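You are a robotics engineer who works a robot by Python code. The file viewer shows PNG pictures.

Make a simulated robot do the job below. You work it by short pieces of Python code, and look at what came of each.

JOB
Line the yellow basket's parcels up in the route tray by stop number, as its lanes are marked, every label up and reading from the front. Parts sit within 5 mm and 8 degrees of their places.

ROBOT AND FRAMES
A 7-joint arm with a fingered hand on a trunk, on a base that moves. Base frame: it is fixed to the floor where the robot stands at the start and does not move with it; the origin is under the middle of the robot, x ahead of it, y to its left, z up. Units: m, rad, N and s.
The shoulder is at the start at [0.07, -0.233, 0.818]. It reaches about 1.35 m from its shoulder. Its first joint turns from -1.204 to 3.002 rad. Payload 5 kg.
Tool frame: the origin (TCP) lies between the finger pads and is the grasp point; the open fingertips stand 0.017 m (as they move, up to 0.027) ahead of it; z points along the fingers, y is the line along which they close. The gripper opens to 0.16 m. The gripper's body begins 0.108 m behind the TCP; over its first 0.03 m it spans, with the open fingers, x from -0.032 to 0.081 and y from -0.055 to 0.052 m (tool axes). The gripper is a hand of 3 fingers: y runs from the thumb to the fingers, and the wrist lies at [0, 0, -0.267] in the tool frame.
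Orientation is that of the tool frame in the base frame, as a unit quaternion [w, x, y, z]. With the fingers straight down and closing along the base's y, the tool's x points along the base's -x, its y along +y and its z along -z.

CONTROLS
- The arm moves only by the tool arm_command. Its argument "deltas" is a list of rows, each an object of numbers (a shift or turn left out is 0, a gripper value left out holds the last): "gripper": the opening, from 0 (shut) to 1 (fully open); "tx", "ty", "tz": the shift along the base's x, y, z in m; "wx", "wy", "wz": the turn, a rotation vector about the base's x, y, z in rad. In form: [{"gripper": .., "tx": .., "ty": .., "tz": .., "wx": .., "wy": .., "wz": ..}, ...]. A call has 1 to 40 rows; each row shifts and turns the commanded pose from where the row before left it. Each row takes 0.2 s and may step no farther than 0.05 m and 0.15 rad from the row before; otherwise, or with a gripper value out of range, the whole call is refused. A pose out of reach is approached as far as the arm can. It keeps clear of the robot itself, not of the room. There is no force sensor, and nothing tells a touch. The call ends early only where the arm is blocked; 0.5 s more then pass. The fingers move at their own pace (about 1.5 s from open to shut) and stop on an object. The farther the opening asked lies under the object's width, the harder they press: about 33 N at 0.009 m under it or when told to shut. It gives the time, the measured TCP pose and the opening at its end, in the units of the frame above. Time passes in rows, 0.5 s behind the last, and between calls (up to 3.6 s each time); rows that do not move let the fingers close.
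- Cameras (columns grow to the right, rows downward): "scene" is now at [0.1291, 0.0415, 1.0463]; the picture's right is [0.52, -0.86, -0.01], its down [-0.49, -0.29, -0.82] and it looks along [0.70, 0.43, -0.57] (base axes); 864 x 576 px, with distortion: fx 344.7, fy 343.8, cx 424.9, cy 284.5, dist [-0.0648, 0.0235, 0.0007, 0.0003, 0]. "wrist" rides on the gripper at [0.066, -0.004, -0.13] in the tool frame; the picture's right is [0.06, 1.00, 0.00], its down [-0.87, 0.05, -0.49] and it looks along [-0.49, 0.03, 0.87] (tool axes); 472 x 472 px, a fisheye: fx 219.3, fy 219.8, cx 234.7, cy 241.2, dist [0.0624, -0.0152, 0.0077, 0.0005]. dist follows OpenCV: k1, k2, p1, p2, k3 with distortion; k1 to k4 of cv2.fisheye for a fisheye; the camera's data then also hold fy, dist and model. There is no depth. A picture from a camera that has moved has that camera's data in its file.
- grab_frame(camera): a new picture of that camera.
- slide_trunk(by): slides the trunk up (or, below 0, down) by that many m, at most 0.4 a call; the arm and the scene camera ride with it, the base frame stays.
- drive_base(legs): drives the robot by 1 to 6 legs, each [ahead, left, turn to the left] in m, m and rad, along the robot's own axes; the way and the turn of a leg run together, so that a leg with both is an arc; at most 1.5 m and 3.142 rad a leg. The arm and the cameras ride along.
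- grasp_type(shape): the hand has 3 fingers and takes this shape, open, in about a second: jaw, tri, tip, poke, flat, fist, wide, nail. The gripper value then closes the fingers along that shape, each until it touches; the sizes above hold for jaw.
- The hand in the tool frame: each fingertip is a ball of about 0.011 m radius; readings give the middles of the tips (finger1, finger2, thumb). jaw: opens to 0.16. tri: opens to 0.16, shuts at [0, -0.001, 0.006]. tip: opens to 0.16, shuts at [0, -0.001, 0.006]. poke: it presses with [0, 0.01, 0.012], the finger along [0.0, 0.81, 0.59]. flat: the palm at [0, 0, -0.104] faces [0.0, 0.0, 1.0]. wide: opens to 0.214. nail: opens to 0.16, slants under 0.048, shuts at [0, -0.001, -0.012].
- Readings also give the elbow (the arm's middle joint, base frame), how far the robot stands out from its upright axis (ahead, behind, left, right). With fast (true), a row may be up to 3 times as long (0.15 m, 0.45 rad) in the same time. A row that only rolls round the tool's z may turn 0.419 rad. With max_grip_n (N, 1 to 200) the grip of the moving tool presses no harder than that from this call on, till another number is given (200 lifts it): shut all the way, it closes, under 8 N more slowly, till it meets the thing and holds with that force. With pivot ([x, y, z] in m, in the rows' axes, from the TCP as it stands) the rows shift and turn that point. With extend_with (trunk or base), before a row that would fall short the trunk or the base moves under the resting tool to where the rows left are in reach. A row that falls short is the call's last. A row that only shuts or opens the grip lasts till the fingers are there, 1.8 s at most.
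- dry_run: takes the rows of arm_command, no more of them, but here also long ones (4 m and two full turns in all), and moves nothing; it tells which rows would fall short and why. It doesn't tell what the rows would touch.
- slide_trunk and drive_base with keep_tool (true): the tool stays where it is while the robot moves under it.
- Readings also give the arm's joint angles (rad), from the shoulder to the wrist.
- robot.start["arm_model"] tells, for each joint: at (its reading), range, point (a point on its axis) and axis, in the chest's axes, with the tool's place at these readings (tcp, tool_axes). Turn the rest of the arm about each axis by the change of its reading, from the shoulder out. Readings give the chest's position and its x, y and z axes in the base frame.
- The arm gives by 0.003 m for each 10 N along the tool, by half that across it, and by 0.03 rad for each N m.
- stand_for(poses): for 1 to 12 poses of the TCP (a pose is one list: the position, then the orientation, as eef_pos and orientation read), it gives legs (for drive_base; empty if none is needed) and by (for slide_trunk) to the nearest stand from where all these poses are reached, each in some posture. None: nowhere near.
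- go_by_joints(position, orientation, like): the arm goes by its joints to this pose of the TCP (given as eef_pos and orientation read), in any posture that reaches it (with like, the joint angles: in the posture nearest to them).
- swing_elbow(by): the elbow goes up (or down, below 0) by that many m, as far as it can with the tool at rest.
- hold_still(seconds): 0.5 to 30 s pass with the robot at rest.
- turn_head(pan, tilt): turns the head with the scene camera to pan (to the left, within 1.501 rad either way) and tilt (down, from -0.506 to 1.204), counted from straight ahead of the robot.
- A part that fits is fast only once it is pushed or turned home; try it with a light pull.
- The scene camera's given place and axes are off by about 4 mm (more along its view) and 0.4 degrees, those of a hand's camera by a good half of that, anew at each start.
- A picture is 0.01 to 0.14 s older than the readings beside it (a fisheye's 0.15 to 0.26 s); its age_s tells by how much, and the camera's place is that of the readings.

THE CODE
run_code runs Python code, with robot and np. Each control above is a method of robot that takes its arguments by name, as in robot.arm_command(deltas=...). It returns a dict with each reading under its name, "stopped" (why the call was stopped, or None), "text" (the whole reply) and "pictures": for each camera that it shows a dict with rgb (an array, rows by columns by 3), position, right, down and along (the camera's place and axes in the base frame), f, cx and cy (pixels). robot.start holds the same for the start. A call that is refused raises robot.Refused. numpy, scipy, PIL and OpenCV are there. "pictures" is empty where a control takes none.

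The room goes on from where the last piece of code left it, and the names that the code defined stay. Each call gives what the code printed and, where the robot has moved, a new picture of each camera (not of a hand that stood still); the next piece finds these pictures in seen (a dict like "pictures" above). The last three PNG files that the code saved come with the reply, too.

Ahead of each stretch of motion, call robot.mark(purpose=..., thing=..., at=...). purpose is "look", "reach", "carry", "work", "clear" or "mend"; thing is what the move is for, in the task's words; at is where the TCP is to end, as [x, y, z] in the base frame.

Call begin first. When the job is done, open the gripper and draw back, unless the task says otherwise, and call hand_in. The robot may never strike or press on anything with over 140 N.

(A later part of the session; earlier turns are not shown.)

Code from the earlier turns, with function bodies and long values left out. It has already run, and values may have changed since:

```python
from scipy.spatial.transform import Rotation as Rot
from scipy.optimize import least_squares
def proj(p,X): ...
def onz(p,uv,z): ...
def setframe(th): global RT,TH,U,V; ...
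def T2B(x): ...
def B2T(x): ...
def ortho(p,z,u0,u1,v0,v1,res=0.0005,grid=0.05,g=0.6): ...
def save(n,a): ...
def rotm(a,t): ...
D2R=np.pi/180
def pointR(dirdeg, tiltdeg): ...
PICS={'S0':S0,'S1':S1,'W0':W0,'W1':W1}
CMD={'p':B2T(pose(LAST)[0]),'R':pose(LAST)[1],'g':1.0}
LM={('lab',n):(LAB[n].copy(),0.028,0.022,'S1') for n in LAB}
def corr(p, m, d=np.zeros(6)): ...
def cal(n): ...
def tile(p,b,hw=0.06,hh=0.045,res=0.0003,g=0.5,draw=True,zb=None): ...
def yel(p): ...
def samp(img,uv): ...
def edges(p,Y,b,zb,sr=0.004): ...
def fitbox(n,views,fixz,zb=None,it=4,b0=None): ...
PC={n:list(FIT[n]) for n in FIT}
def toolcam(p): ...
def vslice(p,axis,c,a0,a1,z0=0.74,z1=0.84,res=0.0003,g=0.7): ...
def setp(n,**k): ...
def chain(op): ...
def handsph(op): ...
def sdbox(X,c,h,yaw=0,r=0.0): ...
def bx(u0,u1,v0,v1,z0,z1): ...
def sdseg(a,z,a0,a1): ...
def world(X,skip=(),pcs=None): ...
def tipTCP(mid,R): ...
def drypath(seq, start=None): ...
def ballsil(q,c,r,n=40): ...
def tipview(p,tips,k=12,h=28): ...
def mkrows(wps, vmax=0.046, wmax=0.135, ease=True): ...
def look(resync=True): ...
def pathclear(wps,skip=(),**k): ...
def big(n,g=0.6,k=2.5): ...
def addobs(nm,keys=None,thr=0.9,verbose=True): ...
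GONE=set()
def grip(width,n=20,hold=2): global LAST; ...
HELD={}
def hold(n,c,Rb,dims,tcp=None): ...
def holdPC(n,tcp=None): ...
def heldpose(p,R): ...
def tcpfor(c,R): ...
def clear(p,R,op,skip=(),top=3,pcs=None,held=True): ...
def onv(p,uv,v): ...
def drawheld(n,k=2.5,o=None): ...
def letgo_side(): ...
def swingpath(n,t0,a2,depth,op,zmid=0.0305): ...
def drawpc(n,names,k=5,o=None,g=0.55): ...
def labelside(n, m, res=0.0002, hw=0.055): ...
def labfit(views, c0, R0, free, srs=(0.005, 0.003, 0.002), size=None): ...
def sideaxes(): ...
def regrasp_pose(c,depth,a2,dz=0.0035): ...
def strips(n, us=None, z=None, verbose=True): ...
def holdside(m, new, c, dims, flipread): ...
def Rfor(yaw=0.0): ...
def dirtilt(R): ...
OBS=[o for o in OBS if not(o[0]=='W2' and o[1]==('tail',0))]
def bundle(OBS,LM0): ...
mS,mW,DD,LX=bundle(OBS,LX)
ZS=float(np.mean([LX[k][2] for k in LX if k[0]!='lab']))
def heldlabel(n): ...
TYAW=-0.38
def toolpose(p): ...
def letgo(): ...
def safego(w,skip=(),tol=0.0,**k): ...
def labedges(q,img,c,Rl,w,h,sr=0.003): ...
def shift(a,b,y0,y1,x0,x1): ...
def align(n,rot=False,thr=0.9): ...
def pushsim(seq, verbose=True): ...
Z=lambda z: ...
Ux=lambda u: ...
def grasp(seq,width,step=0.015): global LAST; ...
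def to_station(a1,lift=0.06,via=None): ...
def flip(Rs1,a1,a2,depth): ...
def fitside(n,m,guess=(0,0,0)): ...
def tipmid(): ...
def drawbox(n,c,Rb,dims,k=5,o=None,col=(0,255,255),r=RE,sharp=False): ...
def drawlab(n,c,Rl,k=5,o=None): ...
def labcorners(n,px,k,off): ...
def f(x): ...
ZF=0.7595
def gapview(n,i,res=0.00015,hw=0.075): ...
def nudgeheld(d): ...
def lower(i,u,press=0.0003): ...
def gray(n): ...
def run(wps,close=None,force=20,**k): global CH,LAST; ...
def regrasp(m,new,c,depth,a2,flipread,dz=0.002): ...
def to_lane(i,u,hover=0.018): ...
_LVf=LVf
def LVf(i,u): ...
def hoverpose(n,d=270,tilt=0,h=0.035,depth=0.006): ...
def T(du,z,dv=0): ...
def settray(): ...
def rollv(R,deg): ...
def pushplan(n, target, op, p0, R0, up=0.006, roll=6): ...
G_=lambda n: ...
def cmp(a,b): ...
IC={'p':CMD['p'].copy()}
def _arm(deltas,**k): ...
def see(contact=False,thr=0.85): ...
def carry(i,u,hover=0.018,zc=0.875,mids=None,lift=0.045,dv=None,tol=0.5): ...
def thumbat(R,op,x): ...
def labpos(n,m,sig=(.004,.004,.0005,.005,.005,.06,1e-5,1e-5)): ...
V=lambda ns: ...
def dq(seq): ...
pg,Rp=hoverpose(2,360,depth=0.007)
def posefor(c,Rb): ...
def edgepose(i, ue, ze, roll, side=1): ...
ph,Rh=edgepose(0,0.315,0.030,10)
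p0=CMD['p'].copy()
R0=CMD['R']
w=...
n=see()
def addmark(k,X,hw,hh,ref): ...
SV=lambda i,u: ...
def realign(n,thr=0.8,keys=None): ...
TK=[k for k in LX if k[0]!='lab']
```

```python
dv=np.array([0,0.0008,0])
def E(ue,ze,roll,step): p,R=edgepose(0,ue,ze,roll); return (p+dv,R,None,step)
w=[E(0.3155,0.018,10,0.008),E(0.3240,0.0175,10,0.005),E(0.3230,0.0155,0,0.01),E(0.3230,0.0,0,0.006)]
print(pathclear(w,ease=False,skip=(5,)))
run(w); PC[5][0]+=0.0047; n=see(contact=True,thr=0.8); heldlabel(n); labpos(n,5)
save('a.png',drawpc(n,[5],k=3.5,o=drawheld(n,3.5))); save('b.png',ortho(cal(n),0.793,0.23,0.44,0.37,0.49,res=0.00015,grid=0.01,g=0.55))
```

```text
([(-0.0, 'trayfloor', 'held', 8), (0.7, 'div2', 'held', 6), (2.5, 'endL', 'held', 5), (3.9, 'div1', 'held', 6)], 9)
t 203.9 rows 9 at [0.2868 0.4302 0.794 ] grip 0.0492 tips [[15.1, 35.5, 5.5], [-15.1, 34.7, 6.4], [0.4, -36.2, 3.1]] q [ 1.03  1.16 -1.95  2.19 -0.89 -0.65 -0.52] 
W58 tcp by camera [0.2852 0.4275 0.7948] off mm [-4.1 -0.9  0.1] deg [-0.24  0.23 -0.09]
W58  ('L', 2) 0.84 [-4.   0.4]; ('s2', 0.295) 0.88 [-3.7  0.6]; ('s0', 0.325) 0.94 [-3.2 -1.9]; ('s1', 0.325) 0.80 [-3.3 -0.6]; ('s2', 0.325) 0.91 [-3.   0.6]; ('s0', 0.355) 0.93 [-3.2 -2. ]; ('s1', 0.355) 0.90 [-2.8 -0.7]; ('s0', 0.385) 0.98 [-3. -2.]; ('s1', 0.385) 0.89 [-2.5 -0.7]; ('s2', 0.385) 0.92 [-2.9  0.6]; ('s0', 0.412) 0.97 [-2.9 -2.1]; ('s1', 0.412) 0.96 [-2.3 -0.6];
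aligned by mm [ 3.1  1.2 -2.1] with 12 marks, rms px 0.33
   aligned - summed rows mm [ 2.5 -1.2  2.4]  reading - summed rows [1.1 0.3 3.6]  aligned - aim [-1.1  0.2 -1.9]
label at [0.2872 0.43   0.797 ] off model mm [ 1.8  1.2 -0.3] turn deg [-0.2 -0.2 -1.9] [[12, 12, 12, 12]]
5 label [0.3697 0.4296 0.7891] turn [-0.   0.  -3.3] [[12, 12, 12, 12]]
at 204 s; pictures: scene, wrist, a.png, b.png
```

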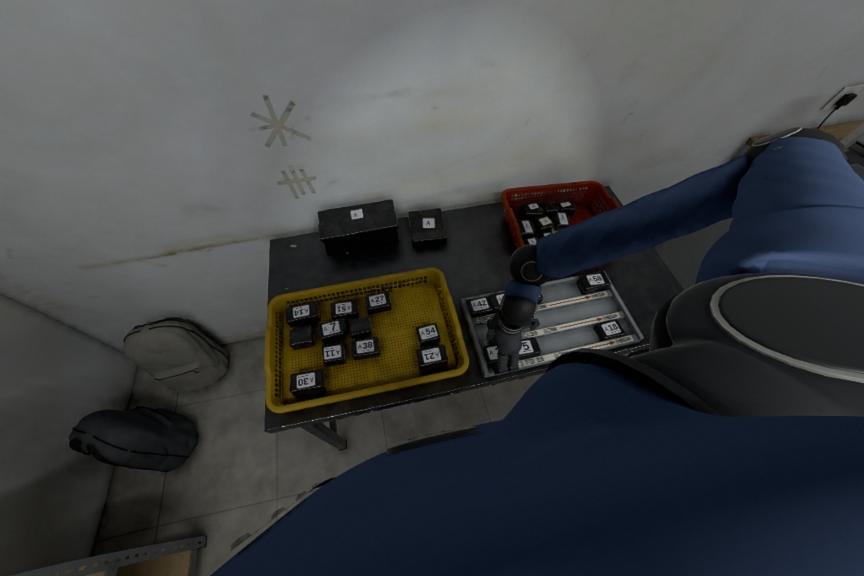

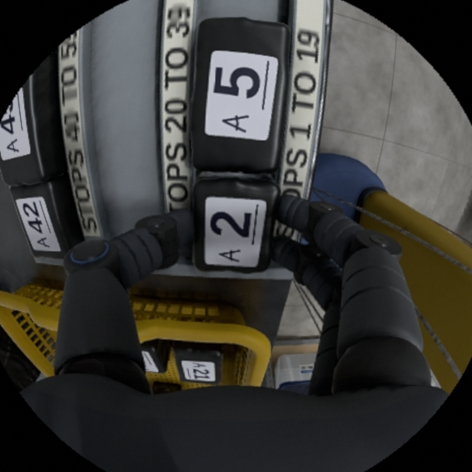

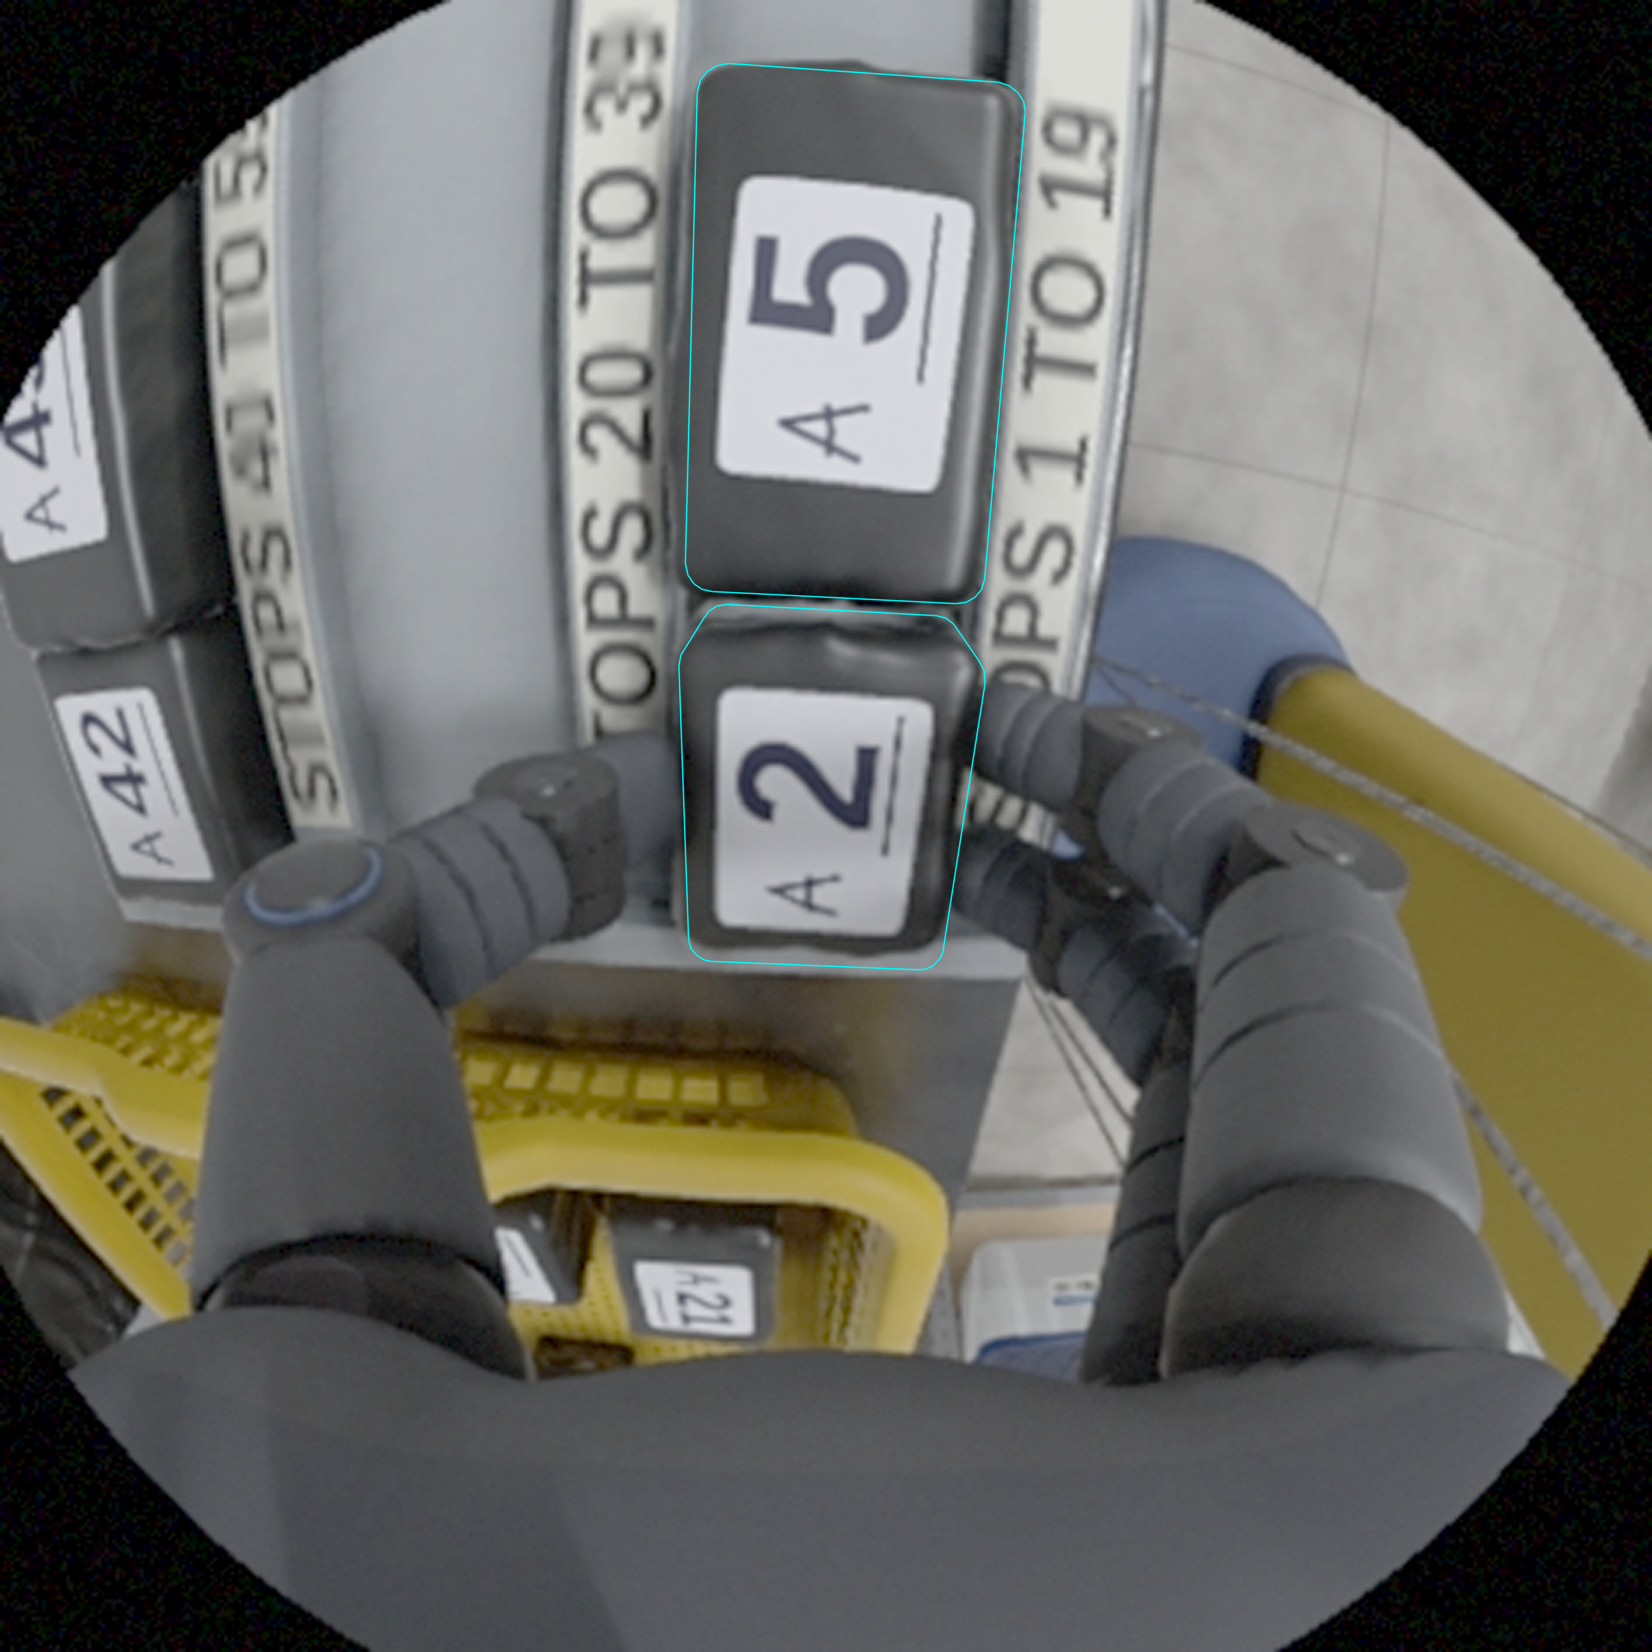

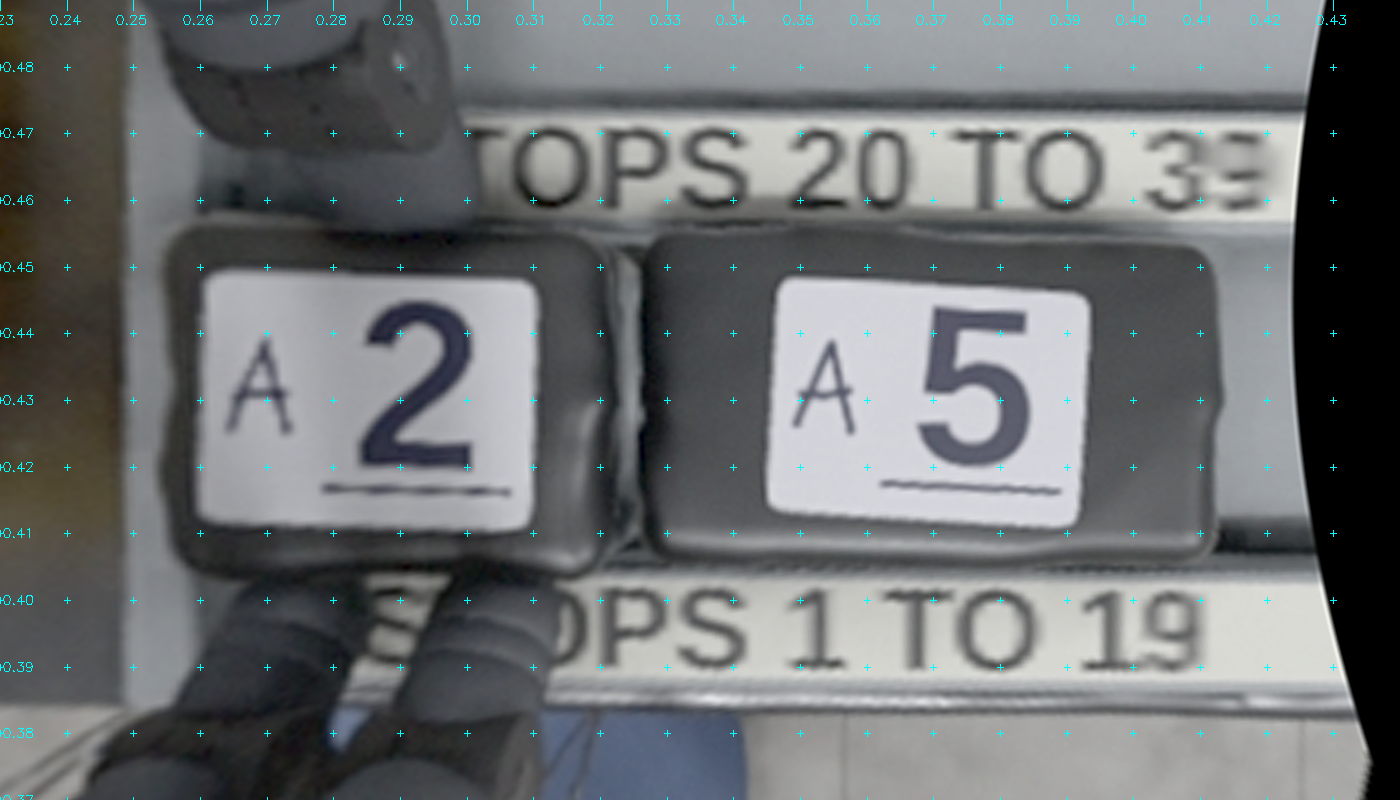

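```python
OD=np.array([0.0022,-0.0004,0.0012])   # offset at the basket with the thumb at the back
def leave(op,up=0.035):
    robot.mark(purpose='clear',thing='parcel %s'%HELD['n'],at=T2B(CMD['p']+Z(up)).round(3).tolist()); grip(op); return letgo()
R0=CMD['R']; leave(0.061); setp(2,u=0.2888,v=0.4297); setp(5,u=0.3703,v=0.4296)
setp(7,L=0.0735,D=0.053); setp(11,L=0.0615,D=0.053); setp(51,L=0.082,D=0.053); setp(14,L=0.0965,D=0.053); setp(30,L=0.0905,D=0.053)
p0=CMD['p'].copy(); pg,Rp=hoverpose(7,360); off=IC['p']+OD-CMD['p']
w=[(p0+Z(0.035),R0,None,0.025),(p0+[-0.035,0.012,0.075],R0,None),(pg-off+[0.05,-0.02,0.07],Rp,None),(pg-off+Z(0.045),Rp,None),(pg-off+Z(0.028),Rp,None,0.02)]
robot.mark(purpose='reach',thing='parcel 7',at=T2B(pg).round(3).tolist())
safego(w,tol=0.5); CMD['p']=CMD['p']+off; n=see(thr=0.88)
save('a.png',drawpc(n,[7,11,51,14,'U1','U2',38],k=3.5)); save('c.png',ortho(cal(n),0.793,-0.27,-0.03,0.50,0.72,res=0.0002,grid=0.01,g=0.5))
```

```text
t 205.2 grip 0.0603 tips [[0.0146, 0.0403, 0.0055], [-0.0149, 0.0404, 0.0064], [0.0003, -0.0422, 0.0043]] 
clear ([(3.1, 2, 'th0', 0), (13.3, 'div2', 'th0', 0), (13.4, 'endL', 'f20', 0), (14.1, 'div1', 'f10', 0)], 16)
t 208.8 rows 16 at [-0.1646  0.6086  0.8251] err mm [-3.2  1.6 -4.6] deg [-0.2  0.1 -0.1] grip 0.0606 q [ 1.25  0.29 -1.86  1.66 -1.22 -0.34 -0.08] elbow [0.23 0.65 1.33] 
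W59 tcp by camera [-0.1656  0.6089  0.826 ] off mm [-2.8  0.9 -0.7] deg [-0.19  0.02 -0.07]
W59  ('lab', 51) 0.92 [-0.4 -1.7]; ('lab', 7) 0.90 [2.1 2.1]; ('lab', 38) 0.94 [-3.3  6. ];
aligned by mm [ 1.  -1.4  3.9] with 3 marks, rms px 1.91
   aligned - summed rows mm [ 0.4 -1.   4.4]  reading - summed rows [ 0.4  0.2 -0.3]  aligned - aim [-1.8 -0.6  3.2]
at 209 s; pictures: scene, wrist, a.png, c.png
```

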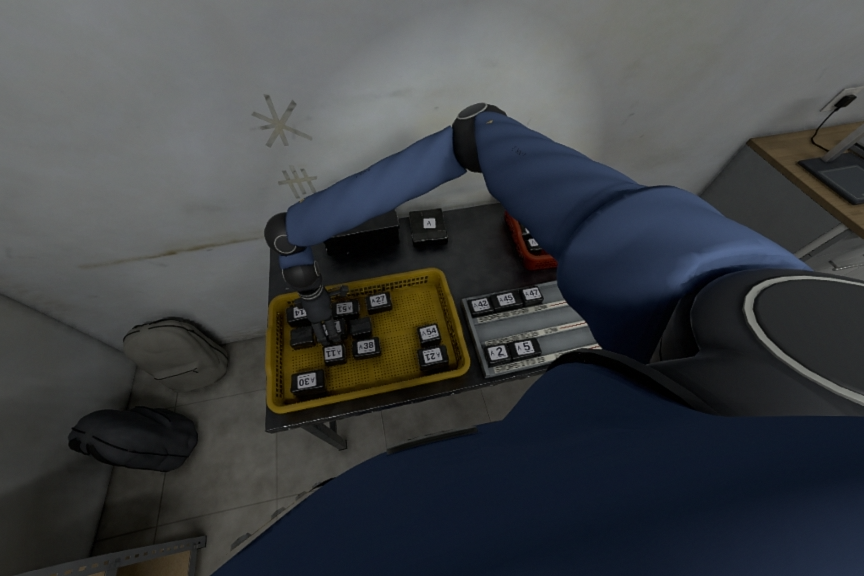

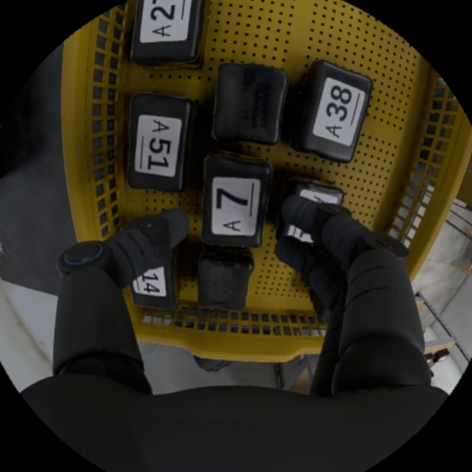

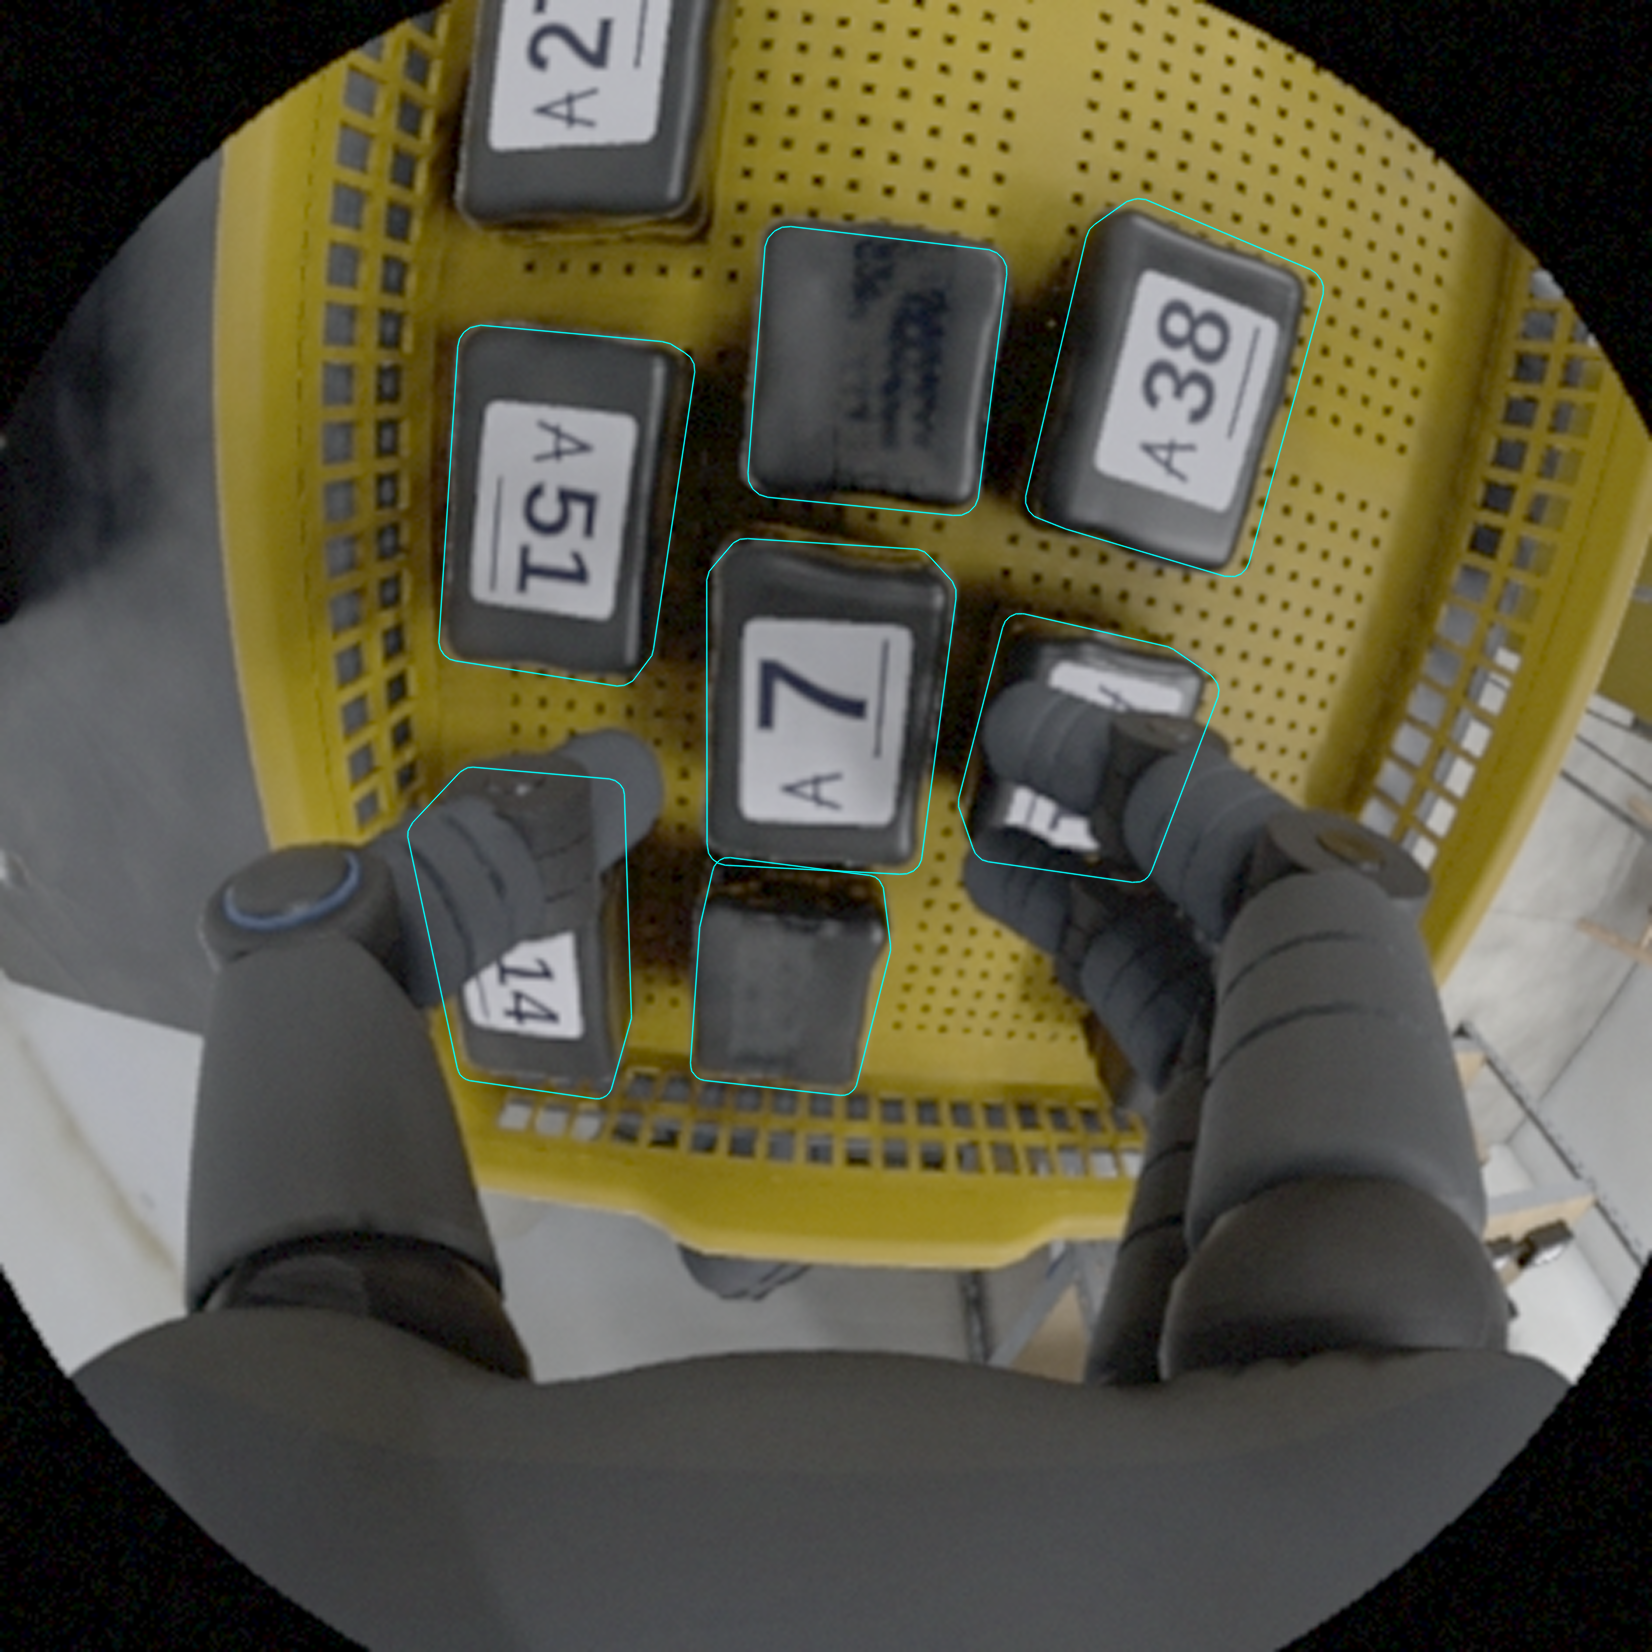

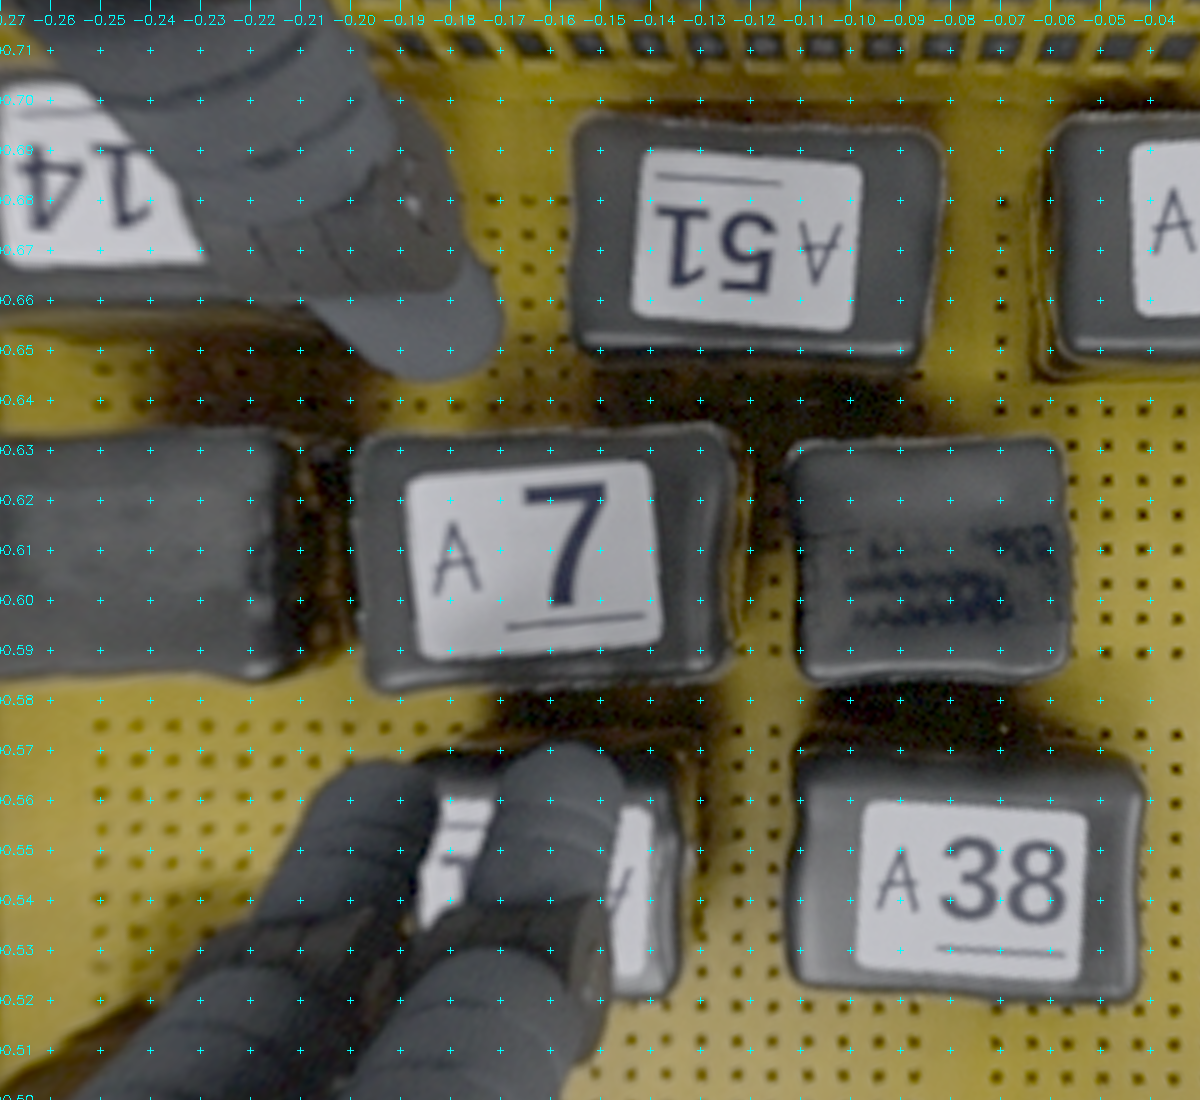

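```python
DD.pop('W59',None); OBS[:]=[o for o in OBS if o[0]!='W59']
sg=(.006,.006,.006,.005,.005,.06,1e-5,1e-5)
for m,ns in((38,['W36','W37','W47','W55','W56','W59']),(7,['W37','W47','W55','W59']),(51,['W41','W42','W48','W59']),(11,['W36','W55']),(27,['W36','W37','W59'])):
    print('mark',m,LX[('lab',m)].round(4))
    for n_ in ns:
        print('  ',n_,end=' '); labpos(n_,m,sg)
print(toolpose('W59')[0],IC['p'])
```

```text
mark 38 [-0.0734  0.5354  0.7851]
   W36 38 label [-0.073   0.5356  0.7859] turn [-0.   0.  -3.4] [[12, 12, 12, 12]]
   W37 38 label [-0.0731  0.5355  0.7856] turn [-0.  -0.1 -3.4] [[12, 12, 12, 12]]
   W47 38 label [-0.0712  0.536   0.7871] turn [ 0.  -0.  -3.3] [[12, 12, 12, 12]]
   W55 38 label [-0.0713  0.5356  0.7873] turn [-0.   0.  -3.3] [[12, 11, 12, 12]]
   W56 38 label [-0.0717  0.5355  0.7866] turn [-0.1  0.1 -3.5] [[12, 10, 12, 12]]
   W59 38 label [-0.0747  0.5355  0.7751] turn [-0.   0.  -3.2] [[12, 12, 0, 0]]
mark 7 [-0.1629  0.608   0.799 ]
   W37 7 label [-0.1613  0.6074  0.8001] turn [-0.1  0.1  4.1] [[12, 10, 12, 12]]
   W47 7 label [-0.1601  0.6078  0.801 ] turn [-0.1  0.   3.8] [[7, 10, 12, 12]]
   W55 7 label [-0.1594  0.6072  0.8013] turn [0.  0.  4.3] [[6, 4, 11, 11]]
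   W59 7 label [-0.164   0.6095  0.7897] turn [0.1 0.  4.3] [[12, 12, 12, 12]]
mark 51 [-0.1219  0.6779  0.7812]
   W41 51 label [-0.1194  0.677   0.7838] turn [ 0.   0.2 -4.5] [[12, 12, 12, 12]]
   W42 51 label [-0.1196  0.6771  0.7828] turn [ 0.1  0.1 -4.2] [[12, 8, 12, 12]]
   W48 51 label [-0.1191  0.6767  0.7831] turn [-0.1  0.2 -4.5] [[10, 10, 12, 12]]
   W59 51 label [-0.1236  0.6792  0.7724] turn [ 0.1 -0.1 -4.3] [[12, 12, 12, 12]]
mark 11 [-0.1681  0.5369  0.7873]
   W36 11 label [-0.166   0.537   0.7885] turn [ 0.  -0.3 -2.4] [[12, 12, 12, 12]]
   W55 11 label [-0.1633  0.5371  0.79  ] turn [ 0.  -0.3 -2.9] [[9, 8, 12, 11]]
mark 27 [-0.0152  0.6785  0.7888]
   W36 27 label [-0.015   0.6779  0.7894] turn [-0.  -0.   2.1] [[12, 12, 12, 12]]
   W37 27 label [-0.0151  0.6779  0.789 ] turn [ 0.2 -0.1  2.1] [[12, 12, 12, 12]]
   W59 27 label [-0.0114  0.6793  0.7812] turn [-0.  -0.   1.9] [[0, 2, 8, 7]]
[-0.1656  0.6089  0.826 ] [-0.1651  0.6084  0.8254]
at 209 s; pictures: none, as the robot has not moved
```

```python
print({k:v for k,v in PICS['W59'].items() if k not in('rgb',)})
n=see(thr=0.88); print({k:v for k,v in PICS[n].items() if k in('age_s','position')})
for m in(7,38,51): labpos(n,m,sg)
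```

```text
{'position': array([0.3732, 0.5024, 0.9554]), 'right': array([-0.6196, -0.7849,  0.0026]), 'down': array([-0.6824,  0.5402,  0.4924]), 'along': array([-0.3878,  0.3034, -0.8704]), 'f': 219.3, 'cx': 234.7, 'cy': 241.2, 'fy': 219.8, 'dist': array([ 0.0624, -0.0152,  0.0077,  0.0005]), 'model': 'fisheye', 'age_s': 0.248}
W60 tcp by camera [-0.1656  0.6089  0.826 ] off mm [-1.   1.4 -3.9] deg [ 0.03  0.02 -0.04]
W60  ('lab', 51) 0.92 [-0.4 -1.7]; ('lab', 7) 0.90 [2.1 2.1]; ('lab', 38) 0.94 [-3.3  6. ];
aligned by mm [ 1.  -1.4  3.9] with 3 marks, rms px 1.91
   aligned - summed rows mm [ 0.4 -1.   4.4]  reading - summed rows [ 0.4  0.2 -0.3]  aligned - aim [ 0. -0.  0.]
{'position': array([0.3732, 0.5024, 0.9554]), 'age_s': 0.248}
7 label [-0.163   0.608   0.7936] turn [0.1 0.  4.4] [[12, 12, 12, 12]]
38 label [-0.0736  0.5357  0.7791] turn [-0.1 -0.  -3.4] [[12, 12, 12, 12]]
51 label [-0.1226  0.6778  0.7762] turn [ 0.2 -0.  -4.3] [[12, 12, 12, 12]]
at 209 s; pictures: none, as the robot has not moved
```

```python
def align(n,rot=False,thr=0.9,sz=0.004,st=0.0015):
    obs=[(k,uv) for nm,k,uv in OBS if nm==n and k not in GONE]
    if not obs: print('no marks'); return
    X=T2B([LX[k] for k,_ in obs]); uv=np.array([u for _,u in obs]); sig=np.array([st,st,sz]+[.0015]*3)
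    def f(d):
        e=(proj(corr(PICS[n],mW,d),X)-uv).ravel()/0.4; return np.r_[e/(1+(e/2)**2)**0.25,d/sig]
    DD.pop(n,None); o=least_squares(f,np.zeros(6),x_scale=sig); t0=toolpose(n)[0]; DD[n]=o.x; t,R=toolpose(n)
    print('aligned by mm',((t-t0)*1000).round(1),'with',len(obs),'marks, rms px',round(float(np.sqrt(np.mean((proj(cal(n),X)-uv)**2))),2)); CMD['p'],CMD['R']=t,R
align('W60',sz=0.02); print(CMD['p']-IC['p'])
CMD['p']=np.array([CMD['p'][0],CMD['p'][1],IC['p'][2]-0.0003])
for m,ns,fz in((7,['W60'],True),('U2',['W60','W48'],False),('U1',['W60'],True),(51,['W60'],True),(38,['W60','W36'],True),(11,['W36','W55'],True)):
    b,sd,k=fitbox(m,V(ns),fz); print(m,np.round(PC[m],4),'->',b.round(4),(sd*[1000,1000,1,1000,1000,1000]).round(1),k)
save('a.png',drawpc('W60',[7,11,51,14,'U1','U2',38],k=3.5))
```

```text
aligned by mm [ 1.7 -1.6  9.6] with 3 marks, rms px 0.11
[ 0.0011 -0.0011  0.0101]
7 [-0.1629  0.608   4.      0.0735  0.053   0.7988] -> [-0.1635  0.6088  3.9696  0.0739  0.0527  0.7988] [2.2 0.6 1.6 4.3 0.5 0.2] 22
U2 [-0.0841  0.6068  2.5     0.0605  0.052   0.7825] -> [-0.0809  0.6074  1.2245  0.0631  0.0538  0.7837] [0.3 0.5 0.9 0.8 0.8 1.9] 40
U1 [-0.2536  0.6075 -1.      0.063   0.053   0.792 ] -> [-0.2539  0.6082  0.4781  0.0656  0.0531  0.792 ] [2.  0.2 0.7 4.  0.4 0.2] 44
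51 [-0.1219  0.6779 -4.      0.082   0.053   0.781 ] -> [-0.1207  0.6825 -2.942   0.0855  0.0532  0.781 ] [0.2 0.6 0.4 0.4 1.2 0.2] 75
38 [-0.0734  0.5354 -2.9     0.0785  0.053   0.7849] -> [-0.0743  0.5359 -3.6913  0.0795  0.0532  0.7848] [0.2 0.2 0.3 0.4 0.4 0.2] 119
11 [-0.1681  0.5369 -1.7     0.0615  0.053   0.7871] -> [-0.1664  0.5374 -3.1079  0.0621  0.0533  0.7871] [1.2 0.1 0.4 2.3 0.2 0.2] 131
at 209 s; pictures: a.png
```

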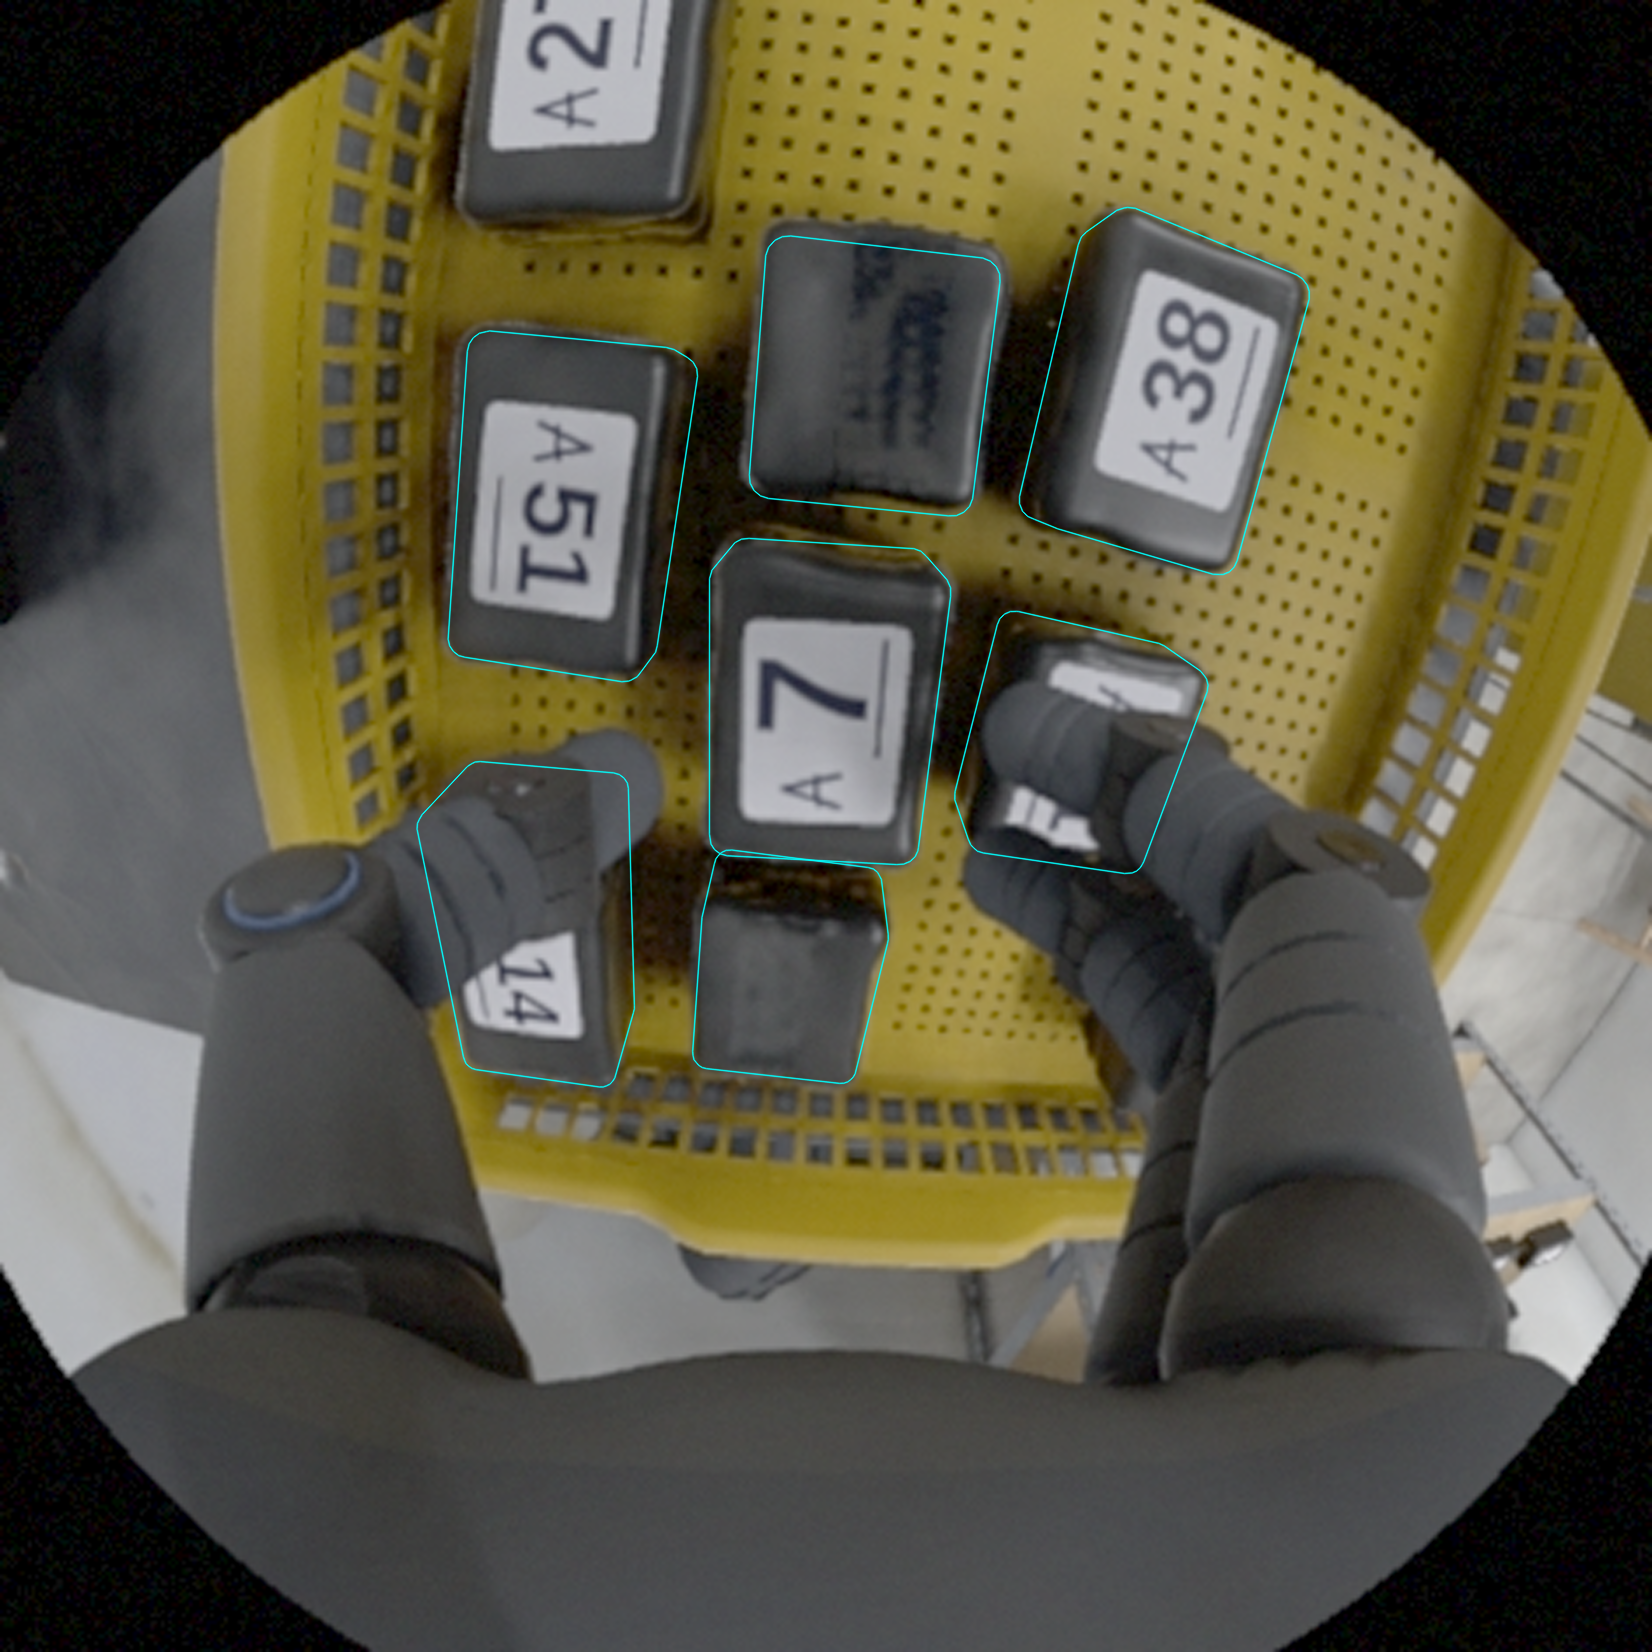

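```python
align.__defaults__=(False,0.9,0.002,0.002)
setp(7,u=-0.1632,v=0.6084,L=0.074,top=0.7992); setp('U2',u=-0.0815,v=0.6072,L=0.0625,D=0.0533,yaw=1.5,top=0.7835); setp('U1',u=-0.254,v=0.608,L=0.065,yaw=0); setp(51,u=-0.1212,v=0.6795,L=0.0838,yaw=-3.5,top=0.7815); setp(38,u=-0.0741,v=0.5358,L=0.0792,yaw=-3.5,top=0.7852); setp(11,u=-0.1672,v=0.5372,L=0.062,yaw=-2.7,top=0.7873)
pg,Rp=hoverpose(7,360,depth=0.006); pg=pg+[0,0.0012,0]
print(clear(pg,Rp,0.0603,top=4),clear(pg,Rp,0.0568,top=4),clear(pg,Rp,0.05,top=4,skip=(7,)))
```

```text
[(-2.7, 11, 'f20'), (2.3, 7, 'f20'), (2.8, 51, 'th0'), (23.5, 14, 'th0')] [(-1.5, 11, 'f20'), (0.5, 7, 'f20'), (3.6, 51, 'th0'), (24.0, 14, 'th0')] [(0.3, 11, 'f20'), (5.4, 51, 'th0'), (24.9, 14, 'th0'), (25.9, 'U2', 'f10')]
at 209 s; pictures: none, as the robot has not moved
```

```python
pg,Rp=hoverpose(7,360,depth=0.0058)
w=[(pg+[0,0.0012,0.012],Rp,0.0603,0.02),(pg+[0,0.0018,0.005],Rp,0.0565,0.008),(pg+[0,0.0033,0],Rp,None,0.005)]
for p_,R_,o_,_ in w: print(clear(p_,R_,o_ or 0.0565,top=3))
robot.mark(purpose='reach',thing='parcel 7',at=T2B(pg).round(3).tolist())
r=run(w,close=0.042); GONE.add(('lab',7))
n=see(thr=0.85); lp=labpos(n,7); PC[7][0]+=lp[0][0]+0.1630; PC[7][1]+=lp[0][1]-0.6080; PC[7][2]+=Rot.from_matrix(lp[1]).as_rotvec()[2]/D2R-4.3; holdPC(7)
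save('a.png',drawheld(n,3.5)); save('c.png',ortho(cal(n),0.7992,-0.23,-0.09,0.55,0.67,res=0.00015,grid=0.01,g=0.5))
```

```text
[(4.9, 7, 'f20'), (8.2, 11, 'f20'), (13.9, 51, 'th0')]
[(0.1, 7, 'f10'), (3.0, 11, 'f20'), (7.9, 51, 'th0')]
[(-1.7, 7, 'f10'), (-0.1, 11, 'f20'), (2.9, 51, 'th0')]
t 210.8 rows 7 at [-0.1637  0.614   0.8017] grip 0.0501 tips [[15.2, 35.5, 6.4], [-14.9, 34.8, 5.9], [-0.4, -36.0, 4.0]] q [ 1.22  0.28 -1.87  1.62 -1.18 -0.36 -0.12] 
W61 tcp by camera [-0.1639  0.6121  0.8007] off mm [-0.7  0.4  1.5] deg [-0.18  0.18 -0.02]
W61  ('lab', 51) 0.95 [-1.5  0.5]; ('lab', 38) 0.93 [-1.1 -0.1];
aligned by mm [ 1.3 -0.3 -0.6] with 2 marks, rms px 0.07
   aligned - summed rows mm [ 1.7 -1.   0.6]  reading - summed rows [0.7 1.2 2.2]  aligned - aim [0.6 0.2 0.9]
7 label [-0.163   0.6133  0.7995] turn [ 0.  -0.1  6.2] [[12, 12, 12, 12]]
held 7 centre in tool mm [-0.4 -2.  24. ] dims [0.074  0.053  0.0462]
at 211 s; pictures: scene, wrist, a.png, c.png
```

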